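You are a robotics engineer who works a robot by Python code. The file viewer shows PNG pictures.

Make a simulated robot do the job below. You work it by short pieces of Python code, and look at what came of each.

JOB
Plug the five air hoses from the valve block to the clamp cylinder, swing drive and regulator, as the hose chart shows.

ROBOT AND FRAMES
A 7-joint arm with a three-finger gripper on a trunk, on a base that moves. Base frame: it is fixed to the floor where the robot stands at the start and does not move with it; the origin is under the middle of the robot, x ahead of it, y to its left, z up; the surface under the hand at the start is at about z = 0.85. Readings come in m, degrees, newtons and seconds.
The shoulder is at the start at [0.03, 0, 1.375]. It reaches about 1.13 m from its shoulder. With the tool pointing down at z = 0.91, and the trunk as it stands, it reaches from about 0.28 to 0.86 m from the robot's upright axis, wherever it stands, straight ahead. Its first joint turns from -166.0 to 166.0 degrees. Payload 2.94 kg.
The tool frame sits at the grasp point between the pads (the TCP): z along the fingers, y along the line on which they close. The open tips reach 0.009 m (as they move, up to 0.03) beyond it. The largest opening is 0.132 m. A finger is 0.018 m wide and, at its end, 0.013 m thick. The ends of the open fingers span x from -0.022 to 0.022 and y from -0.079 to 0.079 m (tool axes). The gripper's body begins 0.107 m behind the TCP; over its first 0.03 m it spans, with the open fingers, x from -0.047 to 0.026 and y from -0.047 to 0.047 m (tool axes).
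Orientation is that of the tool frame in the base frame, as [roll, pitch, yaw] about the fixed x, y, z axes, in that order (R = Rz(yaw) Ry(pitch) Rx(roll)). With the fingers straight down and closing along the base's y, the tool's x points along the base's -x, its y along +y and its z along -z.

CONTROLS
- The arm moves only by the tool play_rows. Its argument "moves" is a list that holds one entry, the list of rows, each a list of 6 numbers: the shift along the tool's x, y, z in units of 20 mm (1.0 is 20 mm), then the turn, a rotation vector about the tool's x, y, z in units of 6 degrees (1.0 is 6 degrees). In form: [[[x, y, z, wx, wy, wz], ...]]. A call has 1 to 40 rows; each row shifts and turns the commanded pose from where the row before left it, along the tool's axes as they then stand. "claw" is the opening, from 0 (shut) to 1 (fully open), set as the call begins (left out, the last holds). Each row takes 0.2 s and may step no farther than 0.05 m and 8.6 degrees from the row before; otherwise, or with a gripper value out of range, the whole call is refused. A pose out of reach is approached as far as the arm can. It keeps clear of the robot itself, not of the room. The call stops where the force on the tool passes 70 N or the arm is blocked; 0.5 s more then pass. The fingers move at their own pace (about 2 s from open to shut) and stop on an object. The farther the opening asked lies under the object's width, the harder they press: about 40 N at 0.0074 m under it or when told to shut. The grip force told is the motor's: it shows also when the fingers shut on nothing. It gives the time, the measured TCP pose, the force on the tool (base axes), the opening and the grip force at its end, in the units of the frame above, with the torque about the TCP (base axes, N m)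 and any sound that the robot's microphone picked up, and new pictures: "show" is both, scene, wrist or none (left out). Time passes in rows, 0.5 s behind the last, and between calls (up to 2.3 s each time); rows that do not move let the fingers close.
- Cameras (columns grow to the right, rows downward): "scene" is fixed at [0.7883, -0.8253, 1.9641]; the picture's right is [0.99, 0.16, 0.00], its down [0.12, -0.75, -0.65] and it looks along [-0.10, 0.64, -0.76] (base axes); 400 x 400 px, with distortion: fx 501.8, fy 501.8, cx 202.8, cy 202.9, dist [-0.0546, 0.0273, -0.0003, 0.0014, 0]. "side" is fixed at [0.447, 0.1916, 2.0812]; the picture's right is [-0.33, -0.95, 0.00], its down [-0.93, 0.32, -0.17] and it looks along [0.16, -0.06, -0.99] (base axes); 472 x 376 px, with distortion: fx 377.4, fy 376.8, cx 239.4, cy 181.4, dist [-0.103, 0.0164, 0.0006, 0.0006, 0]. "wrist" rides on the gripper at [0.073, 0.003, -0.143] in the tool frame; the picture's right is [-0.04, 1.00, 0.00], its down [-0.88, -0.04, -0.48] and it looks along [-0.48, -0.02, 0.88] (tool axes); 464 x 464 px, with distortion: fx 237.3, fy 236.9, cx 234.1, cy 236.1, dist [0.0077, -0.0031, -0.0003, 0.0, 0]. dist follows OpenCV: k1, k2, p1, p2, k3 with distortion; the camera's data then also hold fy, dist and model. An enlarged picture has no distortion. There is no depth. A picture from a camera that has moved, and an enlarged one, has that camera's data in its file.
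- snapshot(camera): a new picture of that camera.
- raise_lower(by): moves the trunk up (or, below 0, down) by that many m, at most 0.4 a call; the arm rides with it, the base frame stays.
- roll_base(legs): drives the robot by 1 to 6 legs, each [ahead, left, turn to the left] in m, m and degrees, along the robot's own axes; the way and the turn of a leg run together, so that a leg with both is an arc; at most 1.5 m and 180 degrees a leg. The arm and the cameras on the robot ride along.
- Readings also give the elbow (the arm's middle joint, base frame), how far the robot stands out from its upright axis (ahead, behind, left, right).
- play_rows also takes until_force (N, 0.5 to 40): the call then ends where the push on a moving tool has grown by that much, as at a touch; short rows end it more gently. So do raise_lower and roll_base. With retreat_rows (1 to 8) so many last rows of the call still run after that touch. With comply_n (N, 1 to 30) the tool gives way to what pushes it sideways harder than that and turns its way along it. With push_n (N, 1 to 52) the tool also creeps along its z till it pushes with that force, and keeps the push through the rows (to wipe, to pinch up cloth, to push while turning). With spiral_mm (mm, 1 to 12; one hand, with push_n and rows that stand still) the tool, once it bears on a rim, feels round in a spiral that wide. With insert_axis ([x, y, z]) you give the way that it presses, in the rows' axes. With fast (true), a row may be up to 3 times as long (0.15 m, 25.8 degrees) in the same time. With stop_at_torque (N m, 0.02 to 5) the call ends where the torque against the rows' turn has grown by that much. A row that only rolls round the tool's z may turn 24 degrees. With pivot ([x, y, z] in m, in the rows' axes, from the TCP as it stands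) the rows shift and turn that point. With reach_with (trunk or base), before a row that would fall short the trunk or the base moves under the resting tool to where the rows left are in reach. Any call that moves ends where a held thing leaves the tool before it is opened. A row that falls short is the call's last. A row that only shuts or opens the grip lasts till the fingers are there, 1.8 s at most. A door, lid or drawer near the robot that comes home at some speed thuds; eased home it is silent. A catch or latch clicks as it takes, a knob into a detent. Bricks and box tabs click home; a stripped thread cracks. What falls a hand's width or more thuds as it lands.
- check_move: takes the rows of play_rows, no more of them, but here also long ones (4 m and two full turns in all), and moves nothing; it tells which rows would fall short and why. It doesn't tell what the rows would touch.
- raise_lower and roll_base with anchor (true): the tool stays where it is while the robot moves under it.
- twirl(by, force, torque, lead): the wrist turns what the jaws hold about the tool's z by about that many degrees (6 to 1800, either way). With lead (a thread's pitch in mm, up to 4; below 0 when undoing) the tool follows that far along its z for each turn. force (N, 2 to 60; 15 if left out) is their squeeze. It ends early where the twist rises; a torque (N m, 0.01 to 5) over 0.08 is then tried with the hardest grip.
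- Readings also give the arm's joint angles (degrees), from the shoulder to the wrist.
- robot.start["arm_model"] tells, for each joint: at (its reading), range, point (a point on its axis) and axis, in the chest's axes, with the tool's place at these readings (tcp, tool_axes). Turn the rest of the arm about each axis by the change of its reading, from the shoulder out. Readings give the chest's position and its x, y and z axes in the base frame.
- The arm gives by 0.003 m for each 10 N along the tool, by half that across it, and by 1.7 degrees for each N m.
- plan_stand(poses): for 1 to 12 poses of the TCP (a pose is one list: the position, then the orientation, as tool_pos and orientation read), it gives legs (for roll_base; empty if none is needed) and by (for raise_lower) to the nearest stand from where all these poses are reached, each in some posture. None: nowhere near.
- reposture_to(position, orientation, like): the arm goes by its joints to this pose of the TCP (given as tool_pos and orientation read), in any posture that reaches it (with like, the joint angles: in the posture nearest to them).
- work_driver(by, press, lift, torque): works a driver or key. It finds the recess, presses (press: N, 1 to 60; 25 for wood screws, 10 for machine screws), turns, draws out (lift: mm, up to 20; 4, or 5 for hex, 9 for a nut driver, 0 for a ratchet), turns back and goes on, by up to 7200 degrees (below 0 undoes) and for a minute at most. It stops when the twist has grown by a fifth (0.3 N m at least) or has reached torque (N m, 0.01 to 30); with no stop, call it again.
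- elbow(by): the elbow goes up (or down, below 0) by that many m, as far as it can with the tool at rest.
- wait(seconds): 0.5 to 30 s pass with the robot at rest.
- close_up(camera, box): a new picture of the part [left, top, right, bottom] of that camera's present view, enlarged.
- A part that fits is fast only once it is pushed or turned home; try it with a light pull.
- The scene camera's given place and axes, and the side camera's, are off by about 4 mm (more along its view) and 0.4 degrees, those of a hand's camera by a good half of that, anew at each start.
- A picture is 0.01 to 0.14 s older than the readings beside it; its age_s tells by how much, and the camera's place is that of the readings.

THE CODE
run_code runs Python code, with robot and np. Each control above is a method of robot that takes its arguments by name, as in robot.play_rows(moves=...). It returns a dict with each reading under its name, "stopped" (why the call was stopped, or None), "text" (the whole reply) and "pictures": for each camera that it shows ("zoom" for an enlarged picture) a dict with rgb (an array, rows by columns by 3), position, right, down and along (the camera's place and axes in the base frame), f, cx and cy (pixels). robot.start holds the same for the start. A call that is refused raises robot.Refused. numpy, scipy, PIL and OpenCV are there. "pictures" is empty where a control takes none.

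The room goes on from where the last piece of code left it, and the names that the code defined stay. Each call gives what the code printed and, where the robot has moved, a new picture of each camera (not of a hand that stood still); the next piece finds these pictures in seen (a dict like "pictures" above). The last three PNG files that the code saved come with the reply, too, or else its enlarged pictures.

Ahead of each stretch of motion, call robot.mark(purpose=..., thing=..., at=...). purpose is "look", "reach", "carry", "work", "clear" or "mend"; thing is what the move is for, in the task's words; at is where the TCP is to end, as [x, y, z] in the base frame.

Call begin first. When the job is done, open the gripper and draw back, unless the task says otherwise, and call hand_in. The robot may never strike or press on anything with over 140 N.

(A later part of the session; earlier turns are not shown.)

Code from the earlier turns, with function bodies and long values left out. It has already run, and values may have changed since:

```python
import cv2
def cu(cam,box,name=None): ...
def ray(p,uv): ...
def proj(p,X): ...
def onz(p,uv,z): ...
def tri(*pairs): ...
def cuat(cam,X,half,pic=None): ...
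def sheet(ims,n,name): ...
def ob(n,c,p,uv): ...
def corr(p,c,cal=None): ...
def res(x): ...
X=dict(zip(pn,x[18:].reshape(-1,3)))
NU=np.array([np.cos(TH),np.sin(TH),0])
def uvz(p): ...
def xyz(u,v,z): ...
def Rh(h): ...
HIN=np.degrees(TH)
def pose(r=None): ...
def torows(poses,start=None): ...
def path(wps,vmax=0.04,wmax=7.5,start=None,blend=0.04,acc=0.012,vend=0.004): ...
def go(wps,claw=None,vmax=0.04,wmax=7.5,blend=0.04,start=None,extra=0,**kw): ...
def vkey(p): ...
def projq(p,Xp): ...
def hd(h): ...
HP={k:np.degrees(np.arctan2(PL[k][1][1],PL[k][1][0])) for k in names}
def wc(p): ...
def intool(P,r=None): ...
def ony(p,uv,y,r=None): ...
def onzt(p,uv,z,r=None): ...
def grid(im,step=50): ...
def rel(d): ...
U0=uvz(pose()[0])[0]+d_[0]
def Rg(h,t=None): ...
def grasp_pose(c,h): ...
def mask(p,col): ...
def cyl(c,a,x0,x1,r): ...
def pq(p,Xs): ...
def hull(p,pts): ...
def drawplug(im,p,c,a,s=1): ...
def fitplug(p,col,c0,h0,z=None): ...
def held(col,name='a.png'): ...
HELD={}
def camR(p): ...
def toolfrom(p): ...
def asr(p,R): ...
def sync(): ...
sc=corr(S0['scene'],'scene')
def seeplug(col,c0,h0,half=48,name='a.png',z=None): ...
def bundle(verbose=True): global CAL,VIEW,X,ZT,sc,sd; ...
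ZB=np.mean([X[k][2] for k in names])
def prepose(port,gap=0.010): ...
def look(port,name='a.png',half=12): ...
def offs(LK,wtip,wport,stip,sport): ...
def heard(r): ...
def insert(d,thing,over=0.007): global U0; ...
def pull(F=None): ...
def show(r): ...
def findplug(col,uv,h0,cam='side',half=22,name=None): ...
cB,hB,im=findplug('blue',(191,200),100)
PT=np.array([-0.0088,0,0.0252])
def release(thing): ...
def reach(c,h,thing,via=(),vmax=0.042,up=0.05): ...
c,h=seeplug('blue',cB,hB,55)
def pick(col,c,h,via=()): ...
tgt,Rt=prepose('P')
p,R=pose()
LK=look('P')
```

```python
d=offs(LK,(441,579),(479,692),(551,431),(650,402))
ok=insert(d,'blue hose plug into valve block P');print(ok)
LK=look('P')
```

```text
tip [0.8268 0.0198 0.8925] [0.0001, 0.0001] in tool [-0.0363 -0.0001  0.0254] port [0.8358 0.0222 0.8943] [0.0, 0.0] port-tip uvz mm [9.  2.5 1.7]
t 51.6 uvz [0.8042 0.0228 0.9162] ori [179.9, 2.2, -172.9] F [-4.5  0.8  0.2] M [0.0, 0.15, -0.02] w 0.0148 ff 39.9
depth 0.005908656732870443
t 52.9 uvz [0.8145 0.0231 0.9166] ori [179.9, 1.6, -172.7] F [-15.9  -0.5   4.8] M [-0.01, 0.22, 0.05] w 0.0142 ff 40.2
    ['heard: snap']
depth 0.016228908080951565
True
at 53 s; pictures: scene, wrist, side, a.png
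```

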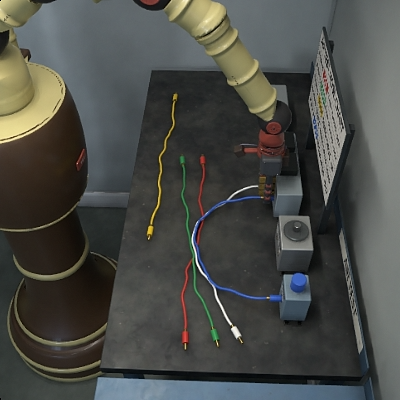

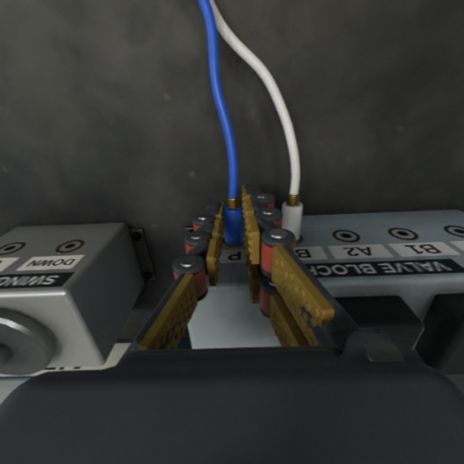

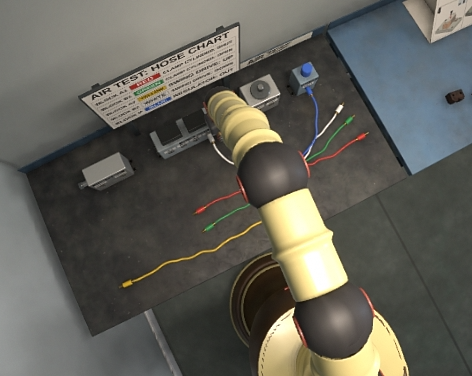

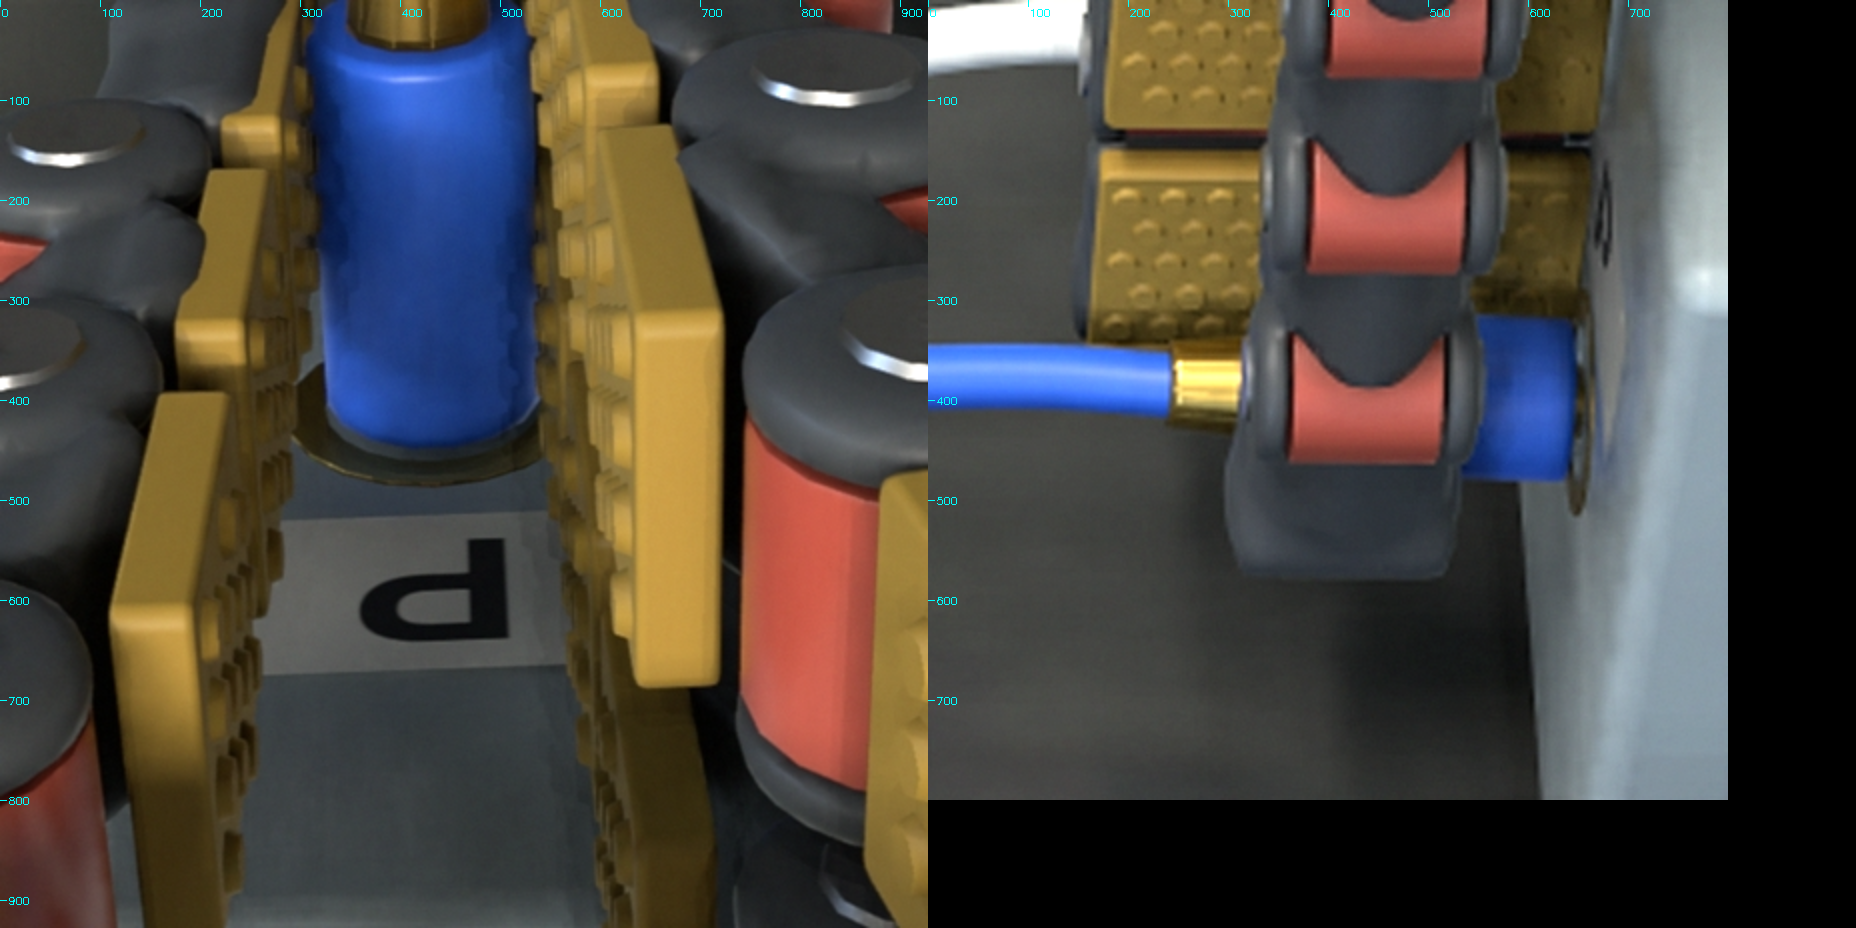

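```python
r=pull()
if uvz(np.array(r['wrist_force']))[0]>3 and uvz(pose()[0])[0]-U0>0.013:
    release('blue hose plug in P')
    PT=np.array([-0.0096,0,0.0252])
    r=reach(X['redA'],HP['redA'],'red hose, left plug')
    c,h=seeplug('red',X['redA'],HP['redA'],55)
    a=cu('scene',[165,170,285,290]);b=cuat('scene',(X['B2']+X['P'])/2-0.02*NU,12,sc);sheet([a['rgb'],b['rgb']],2,'b.png')
```

```text
t 54.0 uvz [0.814  0.0231 0.9161] ori [180.0, 2.6, -172.7] F [ 5.1  1.2 -3.6] M [0.02, 0.04, 0.12] w 0.0142 ff 40.2
    ['mean force: [3.49, -0.96, -3.17]']
depth 0.015720299792981396
t 55.9 uvz [0.8134 0.0212 0.9165] ori [180.0, 2.4, -172.7] F [-1.4 -1.3  0.2] M [-0.01, 0.02, 0.01] w 0.0272 ff 0.1
    ['mean force: [-0.81, 0.23, -0.11]']
t 60.3 uvz [0.6272 0.1928 0.9034] ori [-179.6, 2.2, -76.8] F [ 0.5 -0.3  0.9] M [0.01, -0.01, -0.01] w 0.0276 ff 0.1
red plug uvz [0.627  0.2001 0.8566] h 102.2 in tool [-0.0045 -0.0028  0.0481] moved [ 0.5 -1.2 -0.3] tcp [0.6247 0.1936 0.9045]
at 60 s; pictures: scene, wrist, side, a.png, b.png
```

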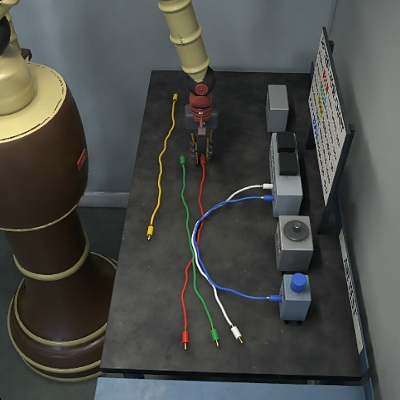

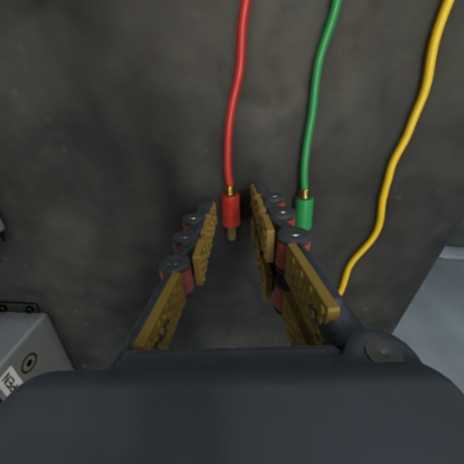

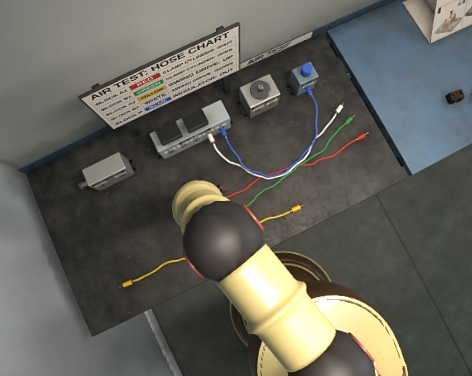

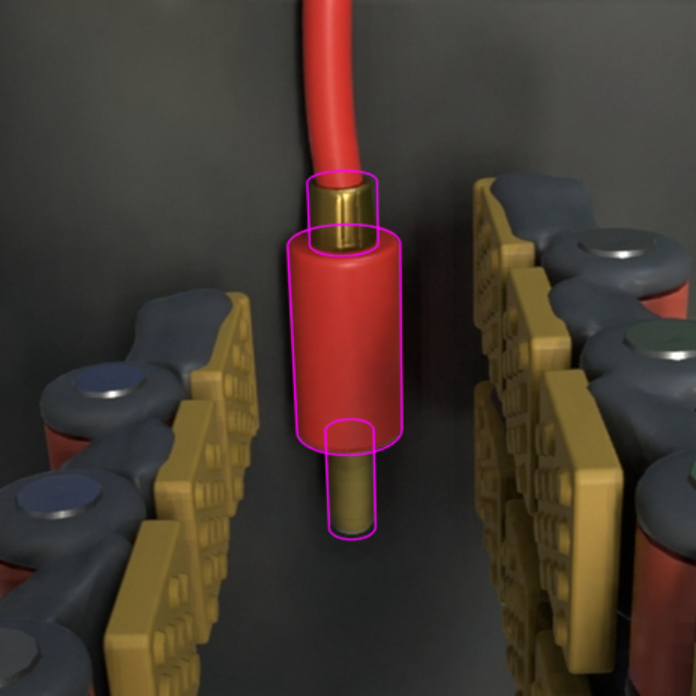

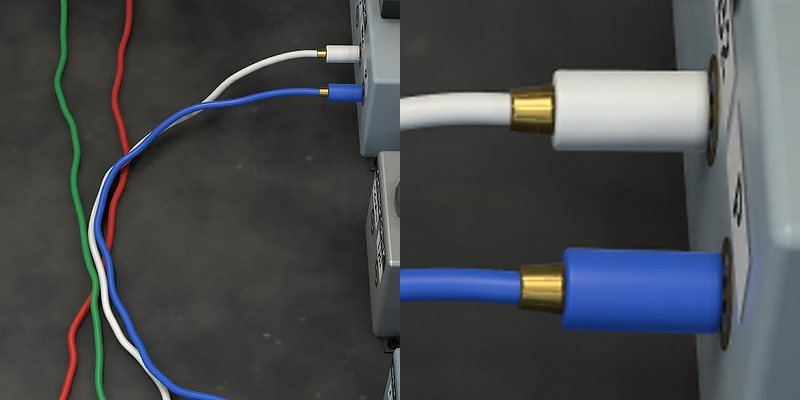

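```python
def pick(col,c,h,via=()):
    g,R=grasp_pose(c,h);sync()
    go(list(via)+[(g,R)],vmax=0.015,blend=0.004)
    c,h=seeplug(col,c,h,45,'b.png');e=intool(c)-PT;print('err',e)
    if np.abs(e).max()>0.005: print('NOT CLOSED');return False
    e[1]*=abs(e[1])>0.002;e[2]*=abs(e[2])>0.0012;e[0]*=(e[0]>0.0008 or e[0]<-0.0015)
    if np.any(e): show(robot.play_rows(moves=[[[float(a) for a in e/.02]+[0,0,0]]+[[0]*6]*2],claw=0.0))
    else: show(robot.play_rows(moves=[[[0]*6]],claw=0.0))
    sync();held(col);return True
pick('red',c,h)
```

```text
t 61.3 uvz [0.6301 0.1888 0.8811] ori [179.8, 2.6, -77.3] F [-0.9  0.6 -0.2] M [0.02, 0.02, -0.03] w 0.0276 ff 0.1
red plug uvz [0.6267 0.2001 0.8566] h 102.4 in tool [-0.0105  0.0003  0.026 ] moved [-0.3 -0.   0. ] tcp [0.6283 0.1884 0.8821]
err [-0.0009  0.0003  0.0008]
t 62.5 uvz [0.6304 0.187  0.88  ] ori [179.8, 2.6, -77.3] F [ 0.1  0.4 -0.3] M [0.01, 0.0, 0.03] w 0.0148 ff 39.5
    ['mean force: [-0.03, -0.05, 0.04]']
red plug uvz [0.6263 0.2    0.8566] h 101.3 in tool [-0.0105  0.0001  0.0246] moved [-0.1  0.9  0.7] tcp [0.6276 0.1884 0.8807]
yaw in hand -1.5
at 63 s; pictures: scene, wrist, side, b.png, a.png
```

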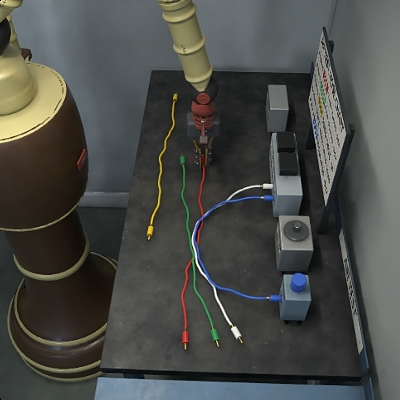

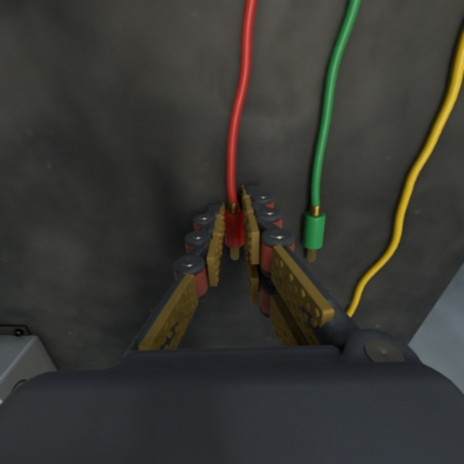

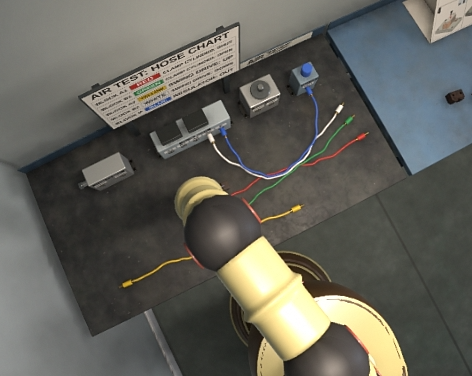

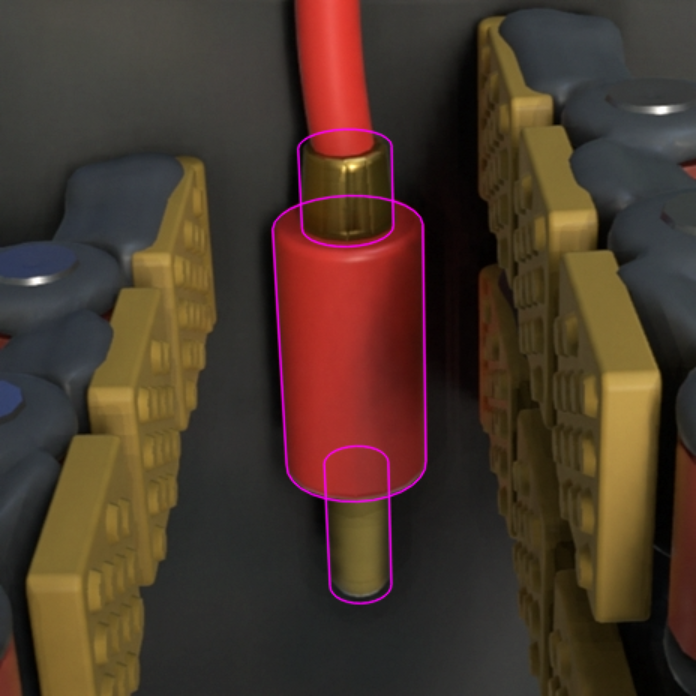

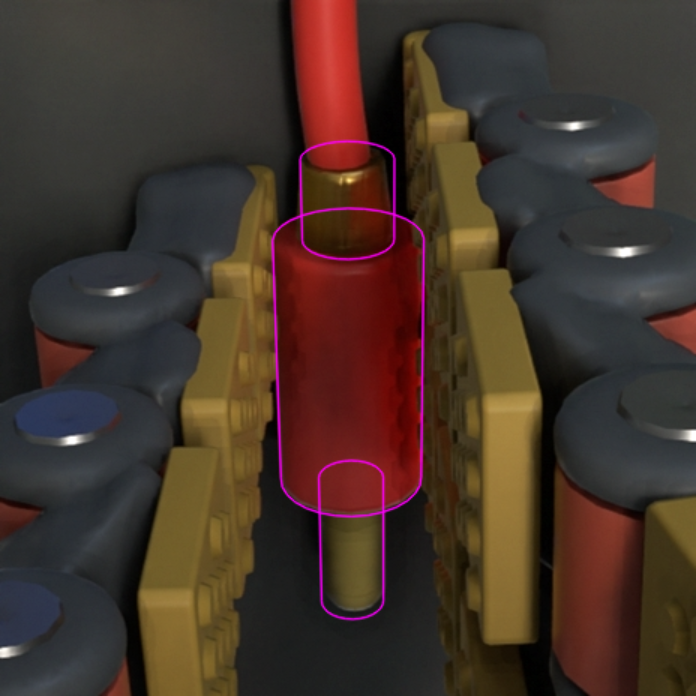

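```python
tgt,Rt=prepose('SHUT');print(uvz(tgt),HELD)
robot.mark(purpose='carry',thing='red hose to clamp cylinder SHUT',at=list(tgt))
p,R=pose()
r=go([(p+xyz(0,.03,.05),R),(xyz(.635,.42,1.02),Rg(85)),(xyz(.645,.53,1.15),Rg(55))],vmax=0.028,wmax=7,blend=0.05)
a=cu('scene',[130,60,330,260]);b=cu('side',[150,90,380,273]);sheet([a['rgb'],b['rgb']],2,'a.png')
```

```text
[0.7821 0.4483 0.9166] {'c': array([-0.0105,  0.0001,  0.0246]), 'a': array([-0.9987, -0.0264,  0.0445])}
t 66.6 uvz [0.6489 0.5291 1.1528] ori [-180.0, 2.8, -125.2] F [ 0.2  0.1 -1.7] M [0.0, 0.03, 0.0] w 0.0148 ff 39.7
at 67 s; pictures: scene, wrist, side, a.png
```

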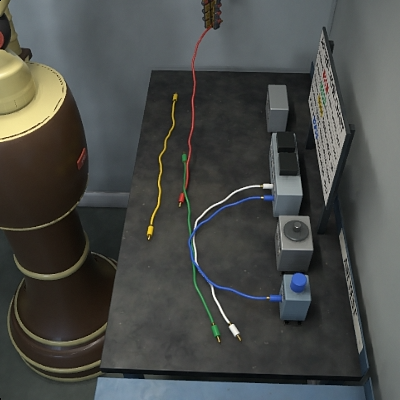

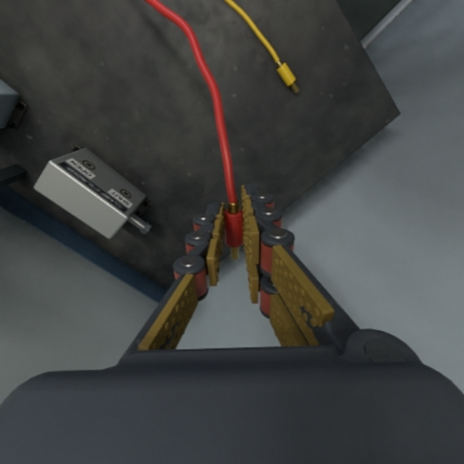

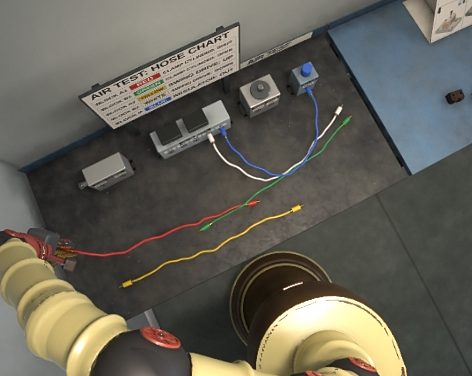

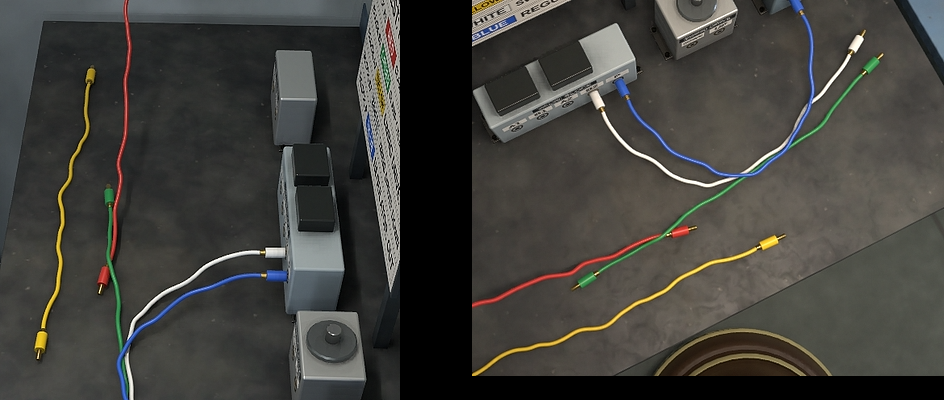

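```python
sync()
r=go([(xyz(.70,.515,1.0),Rg(66)),(xyz(.735,.485,.945),Rg(62)),(tgt+xyz(-.012,0,.004),Rg(HIN+8)),(tgt,Rt)],vmax=0.03,wmax=7,blend=0.025)
LK=look('SHUT',half=10)
a=cu('scene',[130,80,310,260]);b=cu('side',[100,120,330,303]);sheet([a['rgb'],b['rgb']],2,'b.png')
```

```text
t 71.0 uvz [0.7824 0.4467 0.9128] ori [-179.8, 2.7, -173.0] F [-0.1 -0.2  0.1] M [-0.03, 0.01, 0.01] w 0.0148 ff 40.0
at 71 s; pictures: scene, wrist, side, a.png, b.png
```

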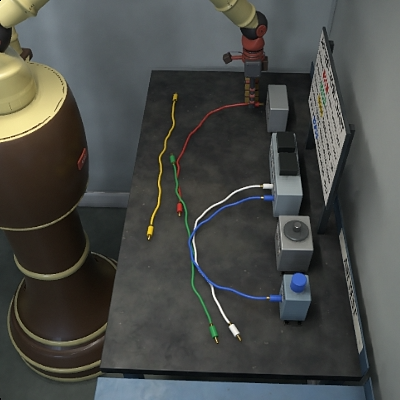

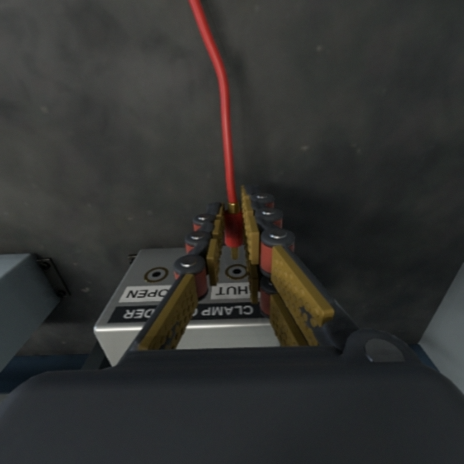

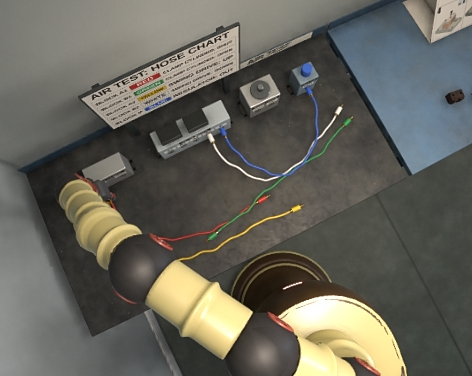

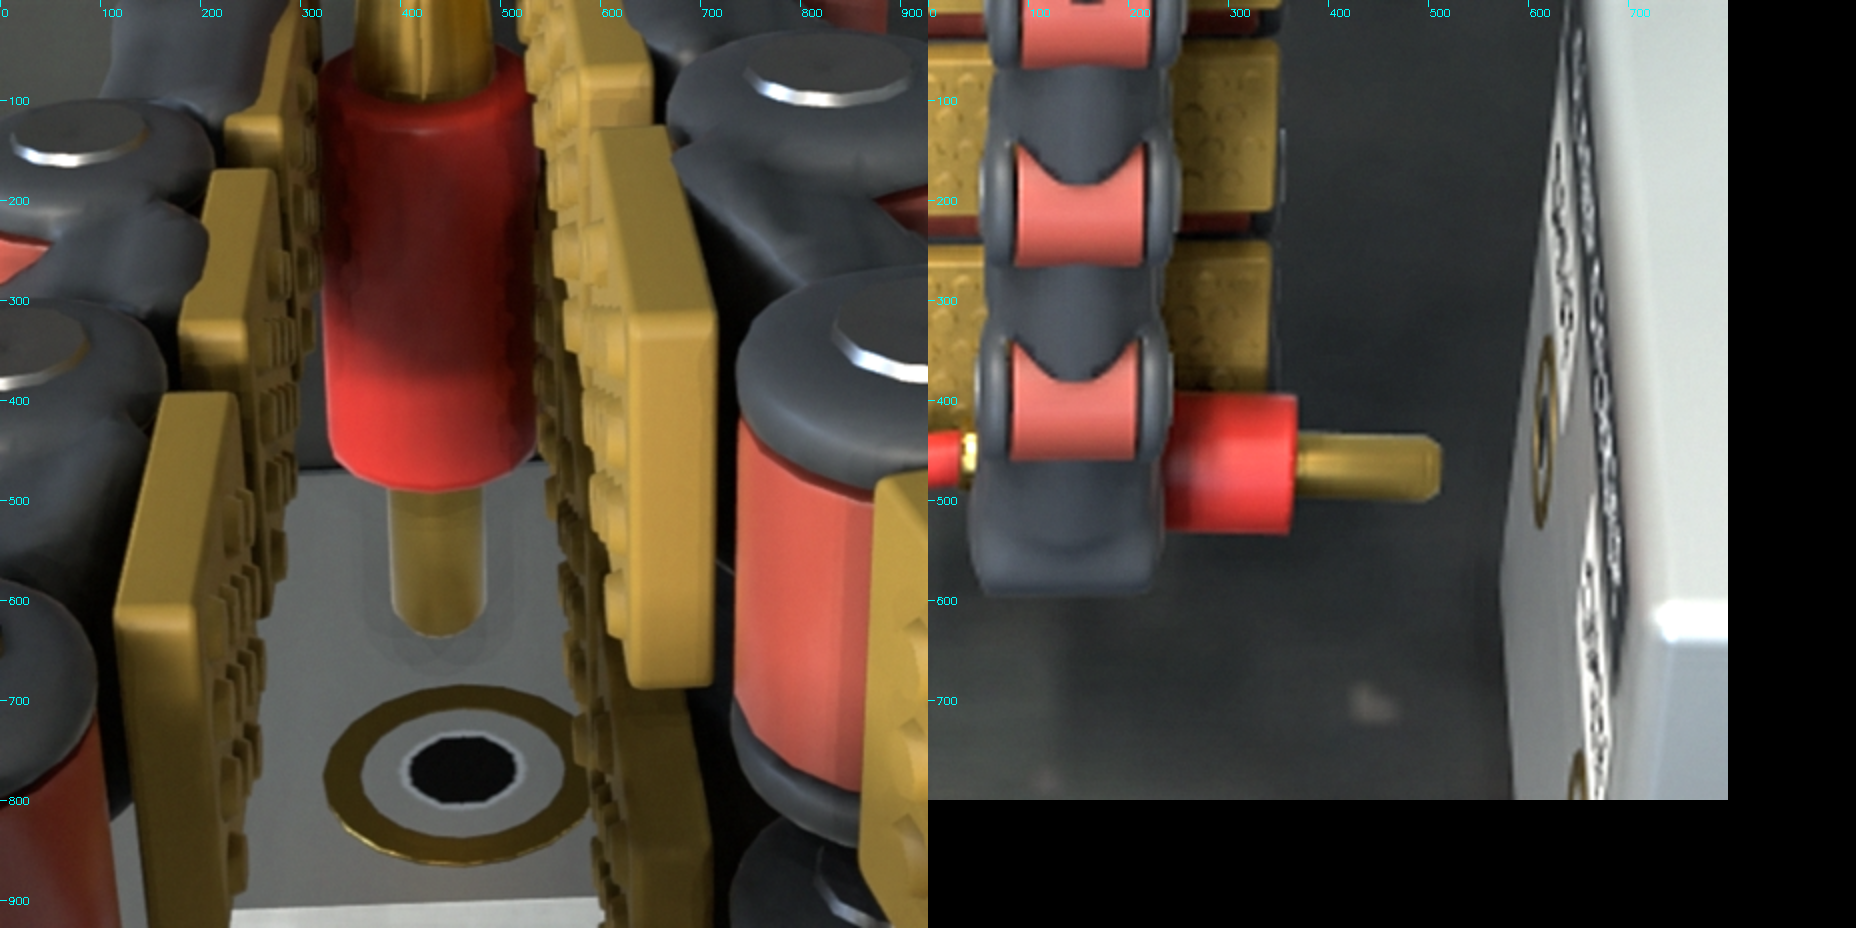

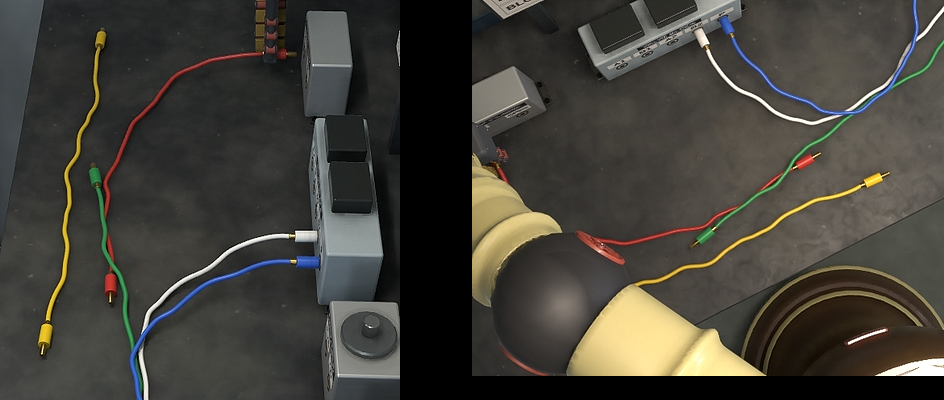

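```python
d=offs(LK,(439,621),(462,770),(514,468),(616,433))
ok=insert(d,'red hose plug into clamp cylinder SHUT');print(ok)
if ok: pull()
LK=look('SHUT',half=10)
a=cu('scene',[140,120,250,230]);b=cu('side',[180,165,310,268]);sheet([a['rgb'],b['rgb']],2,'b.png')
```

```text
tip [0.8227 0.4463 0.8892] [0.0, 0.0] in tool [-0.04   -0.0005  0.0258] port [0.8334 0.4475 0.8933] [0.0, 0.0] port-tip uvz mm [10.7  1.3  4.1]
t 72.6 uvz [0.7999 0.4469 0.916 ] ori [-179.9, 2.5, -172.9] F [-5.4  0.7  2.8] M [-0.02, 0.03, 0.01] w 0.0148 ff 40.0
depth 0.0076598214528756925
t 74.0 uvz [0.8108 0.4473 0.9167] ori [-179.8, 1.8, -172.7] F [-16.7   3.    2.7] M [0.01, 0.29, 0.16] w 0.0148 ff 39.7
    ['heard: snap']
depth 0.0186004677877043
True
t 75.1 uvz [0.8083 0.4472 0.9167] ori [180.0, 3.0, -173.0] F [10.7 -0.  -4.8] M [0.05, -0.03, 0.08] w 0.0148 ff 39.9
    ['mean force: [8.17, 1.2, -3.98]']
depth 0.01605742634785401
at 75 s; pictures: scene, wrist, side, a.png, b.png
```

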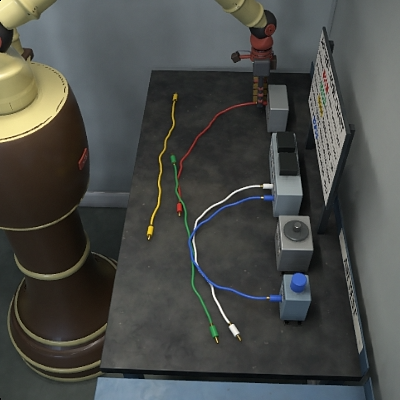

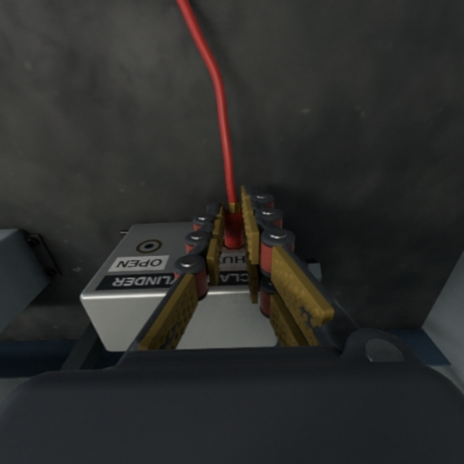

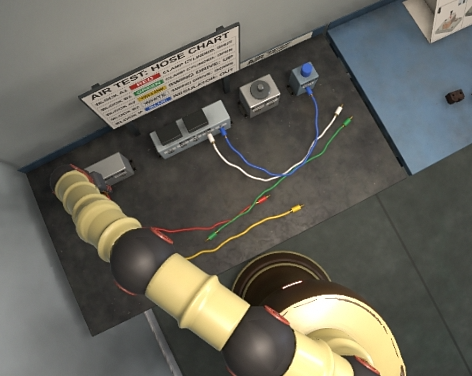

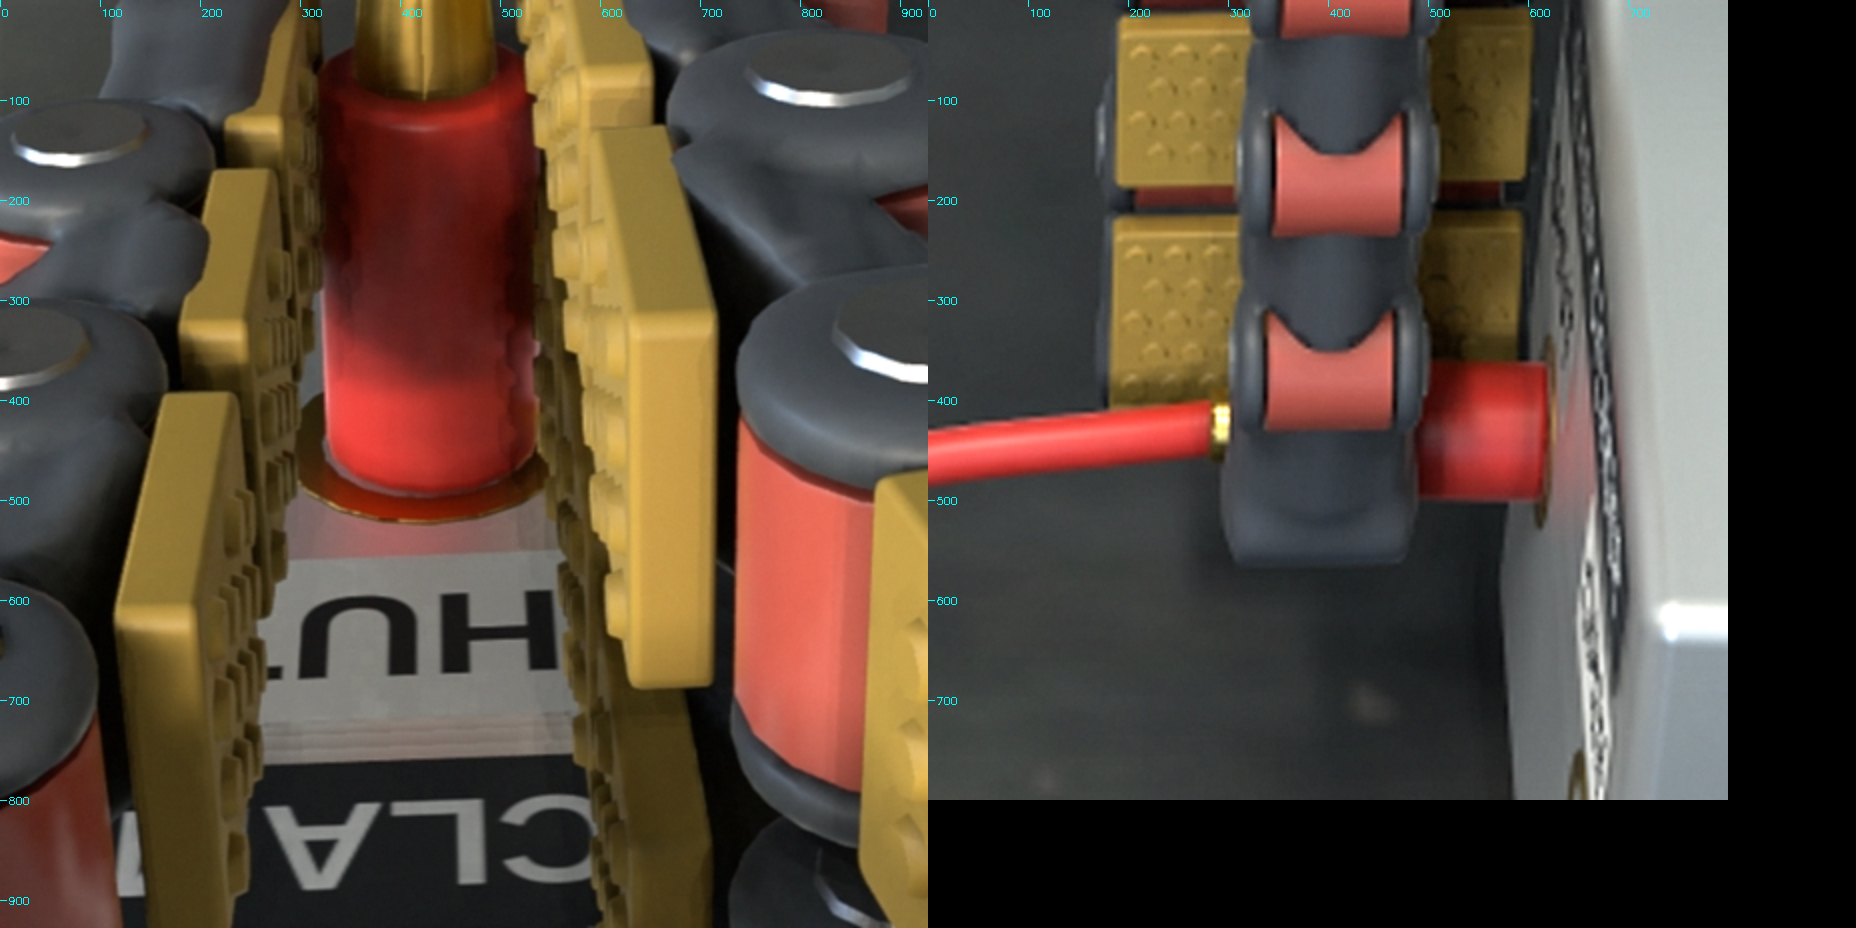

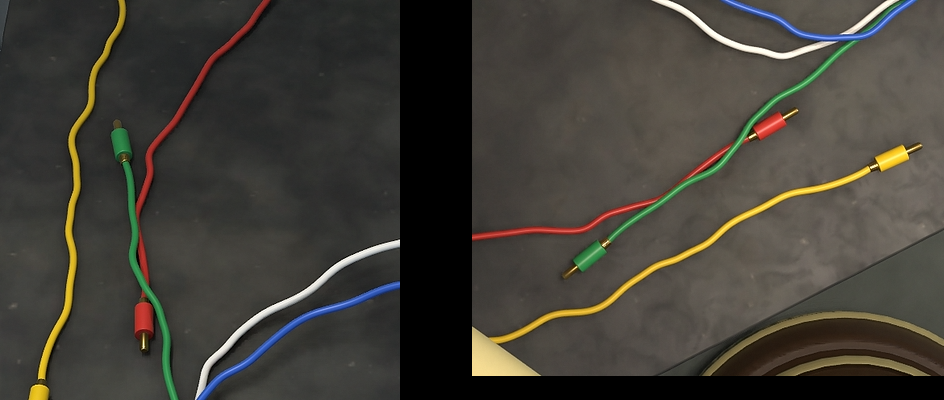

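```python
cG,hG,im=findplug('green',(212,236),110)
release('red hose plug in SHUT')
r=reach(cG,hG,'green hose, left plug')
c,h=seeplug('green',cG,hG,70)
```

```text
green side [0.5359 0.2014 0.8566] 109.8
t 77.3 uvz [0.8079 0.446  0.9176] ori [-179.9, 2.5, -172.9] F [ 1.   0.4 -0.4] M [0.03, -0.02, 0.02] w 0.0279 ff 0.0
    ['mean force: [1.56, 0.15, -1.05]']
t 81.7 uvz [0.5343 0.1922 0.9046] ori [-179.8, 2.5, -70.1] F [-0.8 -0.1  0.1] M [0.01, -0.03, -0.02] w 0.0279 ff 0.1
green plug uvz [0.5355 0.2026 0.8566] h 110.1 in tool [-0.0058 -0.0041  0.0477] moved [-0.5  1.1  0. ] tcp [0.5332 0.1939 0.904 ]
at 82 s; pictures: scene, wrist, side, a.png
```

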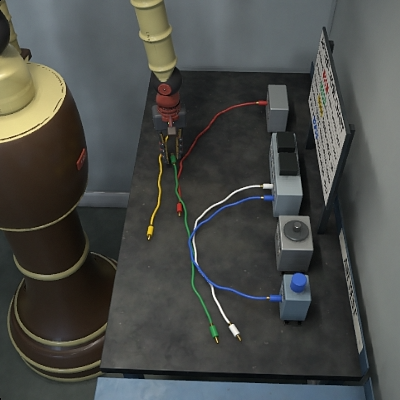

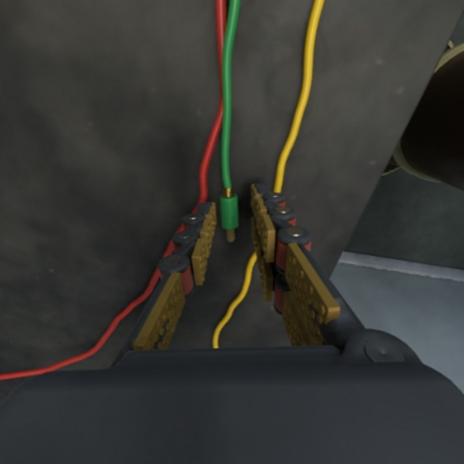

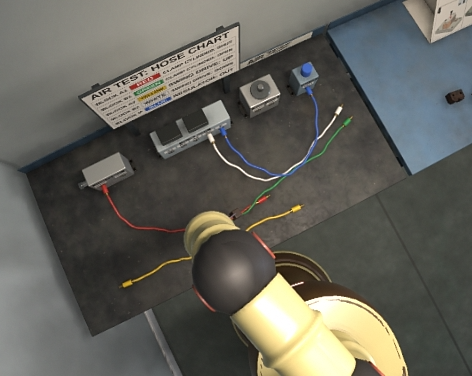

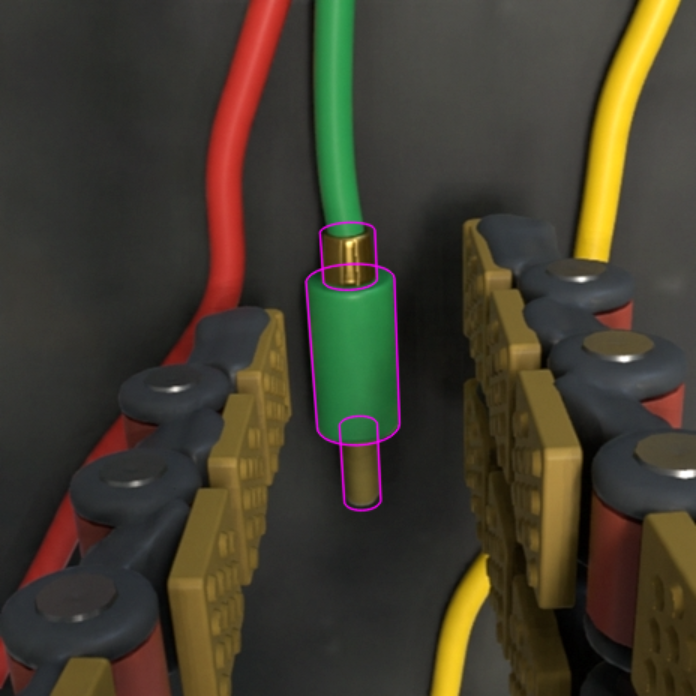

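```python
def clearance(c,h,cols,cam='wrist',half=80):
    g,R=grasp_pose(c,h)
    Wn=corr(sync(),'wrist');out={}
    pics=[corr(cuat('wrist',c,half,Wn),'wrist'),corr(cuat('scene',c,25,sc),'scene')]
    im=np.zeros((600,600,3),np.uint8);S=5000
    xs,ys=np.meshgrid((300-np.arange(600))/S,(np.arange(600)-300)/S,indexing='ij')
    a=hd(h);y=np.array([-a[1],a[0],0]);P=np.array([g[0],g[1],ZB-0.0044])-xs[...,None]*a+ys[...,None]*y
    ims=[]
    for p in pics:
        uv=pq(p,P).astype(np.float32);im=cv2.remap(p['rgb'],uv[...,0],uv[...,1],cv2.INTER_LINEAR)
        for x0,x1,y0,y1 in[(.009,-.009,-.024,-.011),(.022,.004,.011,.024),(-.004,-.022,.011,.024)]:
            cv2.rectangle(im,(int(300+y0*S),int(300-(x0+.001)*S)),(int(300+y1*S),int(300-(x1+.001)*S)),(0,255,255),1)
        ims.append(im)
    sheet(ims,2,'c.png')
clearance(c,h,None)
```

```text
at 82 s; pictures: c.png
```

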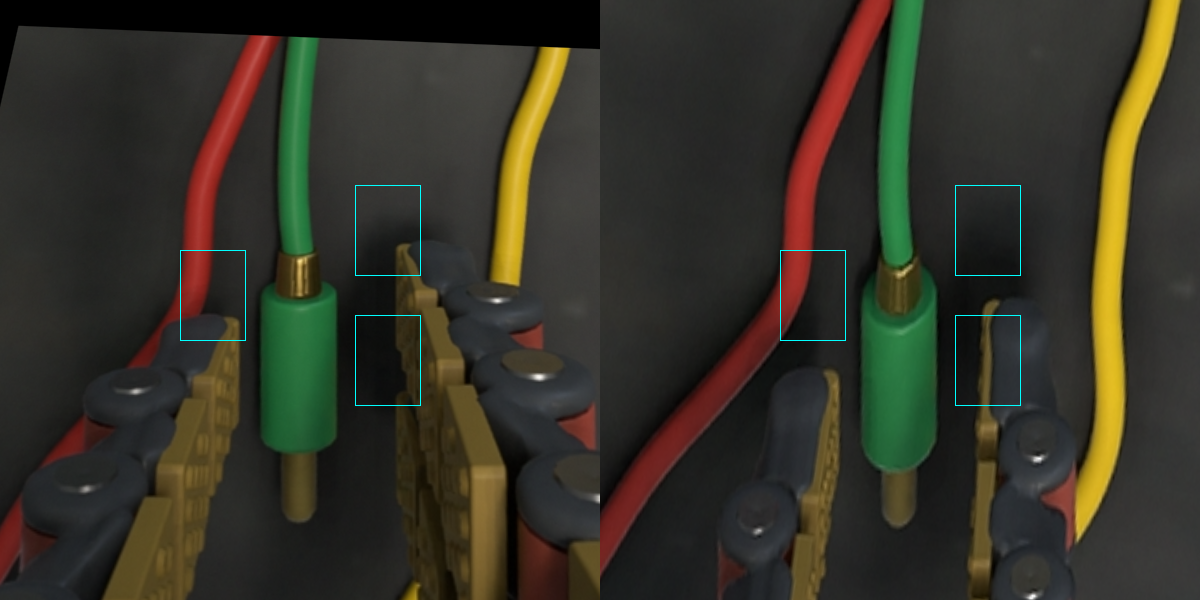

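```python
def pick(col,c,h,via=(),claw=None):
    g,R=grasp_pose(c,h);sync()
    go([(g+R@np.array([a,b,0])*[1,1,0]+[0,0,z],R) for a,b,z in via]+[(g,R)],vmax=0.015,blend=0.004,claw=claw)
    c,h=seeplug(col,c,h,45,'b.png');e=intool(c)-PT;print('err',e)
    if np.abs(e).max()>0.005: print('NOT CLOSED');return False
    e[1]*=abs(e[1])>0.002;e[2]*=abs(e[2])>0.0012;e[0]*=(e[0]>0.0008 or e[0]<-0.0015)
    if np.any(e): show(robot.play_rows(moves=[[[float(a) for a in e/.02]+[0,0,0]]+[[0]*6]*2],claw=0.0))
    else: show(robot.play_rows(moves=[[[0]*6]],claw=0.0))
    sync();held(col);return True
pick('green',c,h,via=[(-.017,.0015,.015),(-.017,.0015,.001)],claw=0.18)
```

```text
t 83.0 uvz [0.5376 0.19   0.8819] ori [-179.8, 2.7, -70.2] F [-0.6  1.4  5.3] M [0.07, -0.07, 0.04] w 0.024 ff 0.0
green plug uvz [0.5344 0.2021 0.8566] h 108.7 in tool [-0.0102 -0.0005  0.028 ] moved [-1.  -0.5  0. ] tcp [0.5364 0.1908 0.8842]
err [-0.0006 -0.0005  0.0028]
t 83.7 uvz [0.5402 0.1891 0.879 ] ori [-179.8, 2.5, -70.2] F [-2.   0.4  3.4] M [0.0, 0.06, 0.02] w 0.0148 ff 12.9
    ['mean force: [-0.73, 1.24, 5.16]']
green plug uvz [0.5354 0.2021 0.8566] h 113.9 in tool [-0.0111 -0.0011  0.0239] moved [0.7 1.7 1.4] tcp [0.537  0.1899 0.88  ]
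yaw in hand 4.1
at 84 s; pictures: scene, wrist, side, b.png, a.png
```

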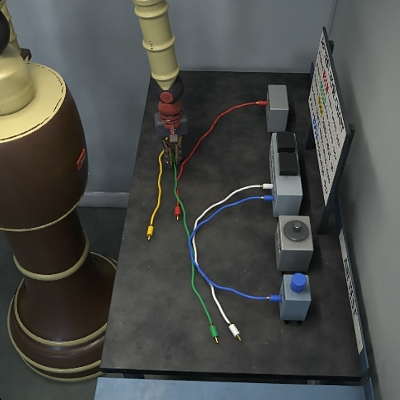

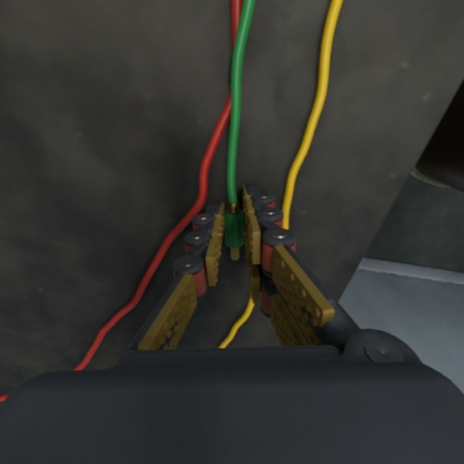

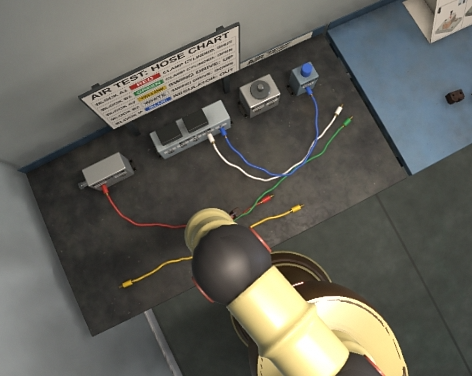

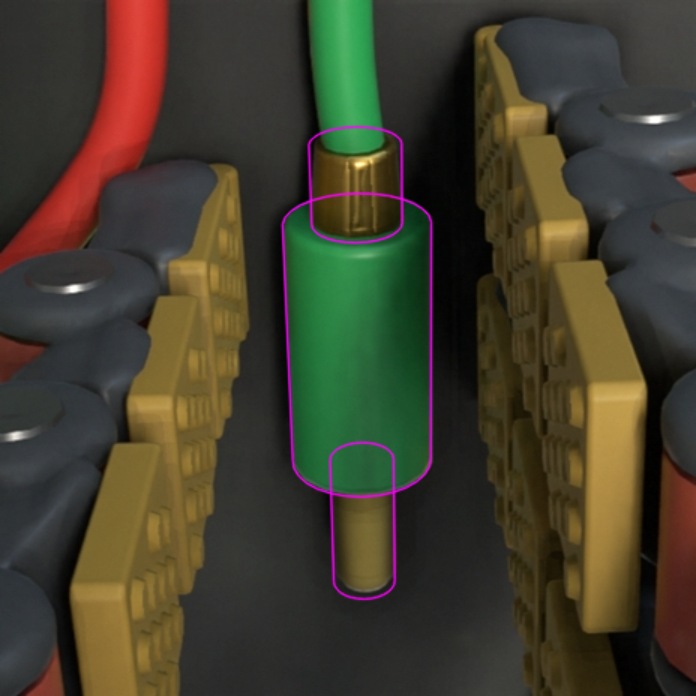

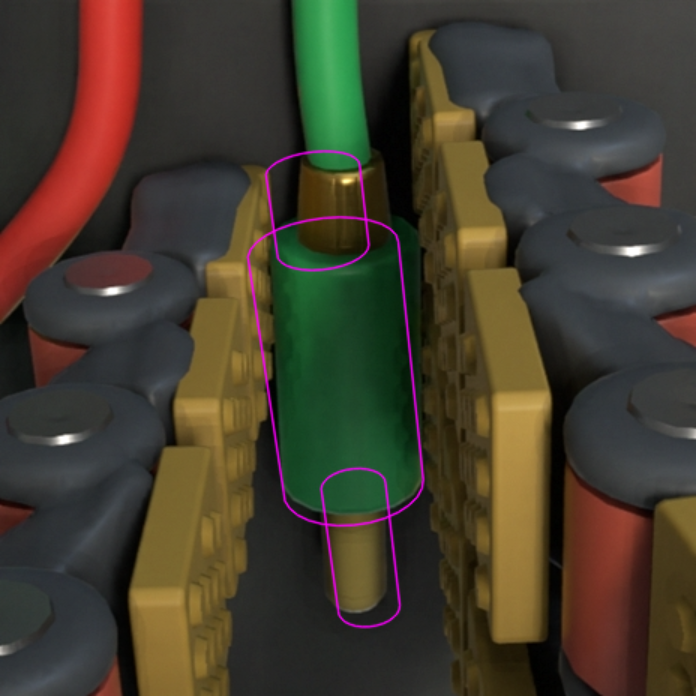

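```python
HELD['c']=np.array([-0.0103,0,0.0242])
tgt,Rt=prepose('OPEN');print(uvz(tgt))
robot.mark(purpose='carry',thing='green hose to clamp cylinder OPEN',at=list(tgt))
p,R=pose()
r=go([(p+xyz(0.005,.015,.07),R),(xyz(.64,.38,1.08),Rg(80)),(xyz(.70,.49,1.25),Rg(55))],vmax=0.028,wmax=7,blend=0.05)
a=cu('scene',[130,60,330,260]);b=cu('side',[150,90,380,273]);sheet([a['rgb'],b['rgb']],2,'a.png')
```

```text
[0.7827 0.378  0.9163]
t 88.4 uvz [0.7    0.4915 1.2481] ori [-179.8, 2.2, -124.9] F [-0.1 -0.3 -0.9] M [0.0, -0.06, 0.01] w 0.0141 ff 40.1
at 88 s; pictures: scene, wrist, side, a.png
```

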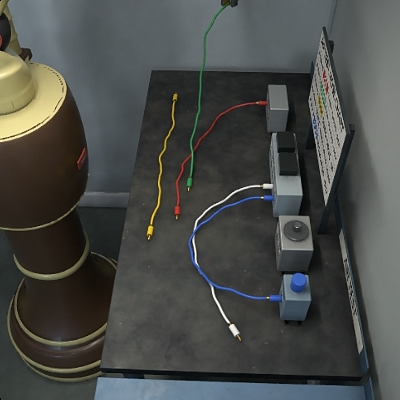

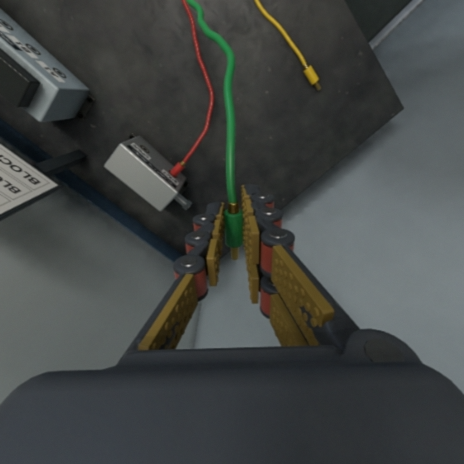

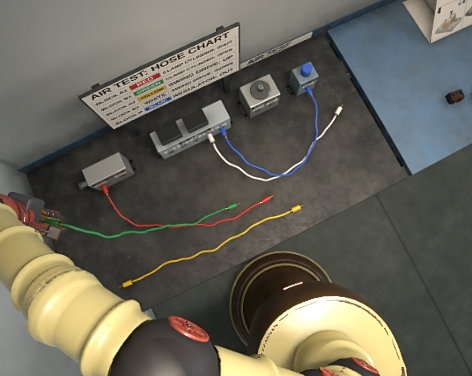

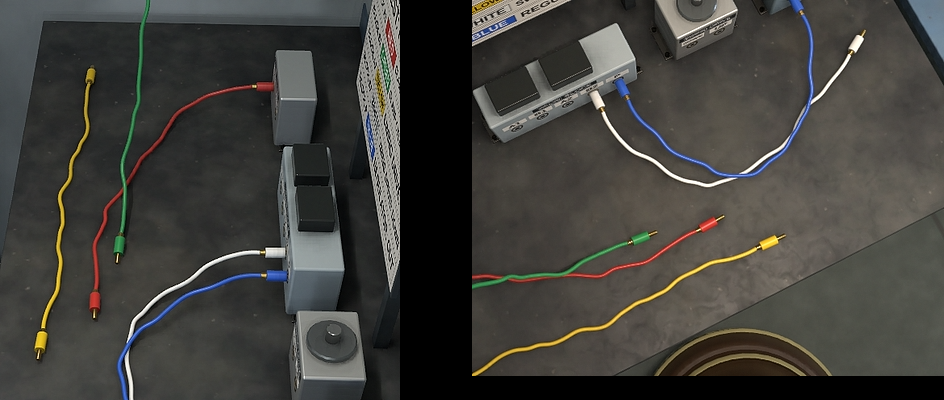

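```python
sync()
r=go([(xyz(.73,.47,1.08),Rg(18)),(xyz(.772,.382,.975),Rt),(tgt,Rt)],vmax=0.03,wmax=7,blend=0.025)
LK=look('OPEN',half=10)
a=cu('scene',[130,80,310,260]);b=cu('side',[100,120,330,303]);sheet([a['rgb'],b['rgb']],2,'b.png')
```

```text
t 91.8 uvz [0.7855 0.3751 0.9165] ori [-180.0, 2.9, -173.0] F [0.6 0.5 0.1] M [0.01, 0.0, 0.01] w 0.0141 ff 40.0
at 92 s; pictures: scene, wrist, side, a.png, b.png
```

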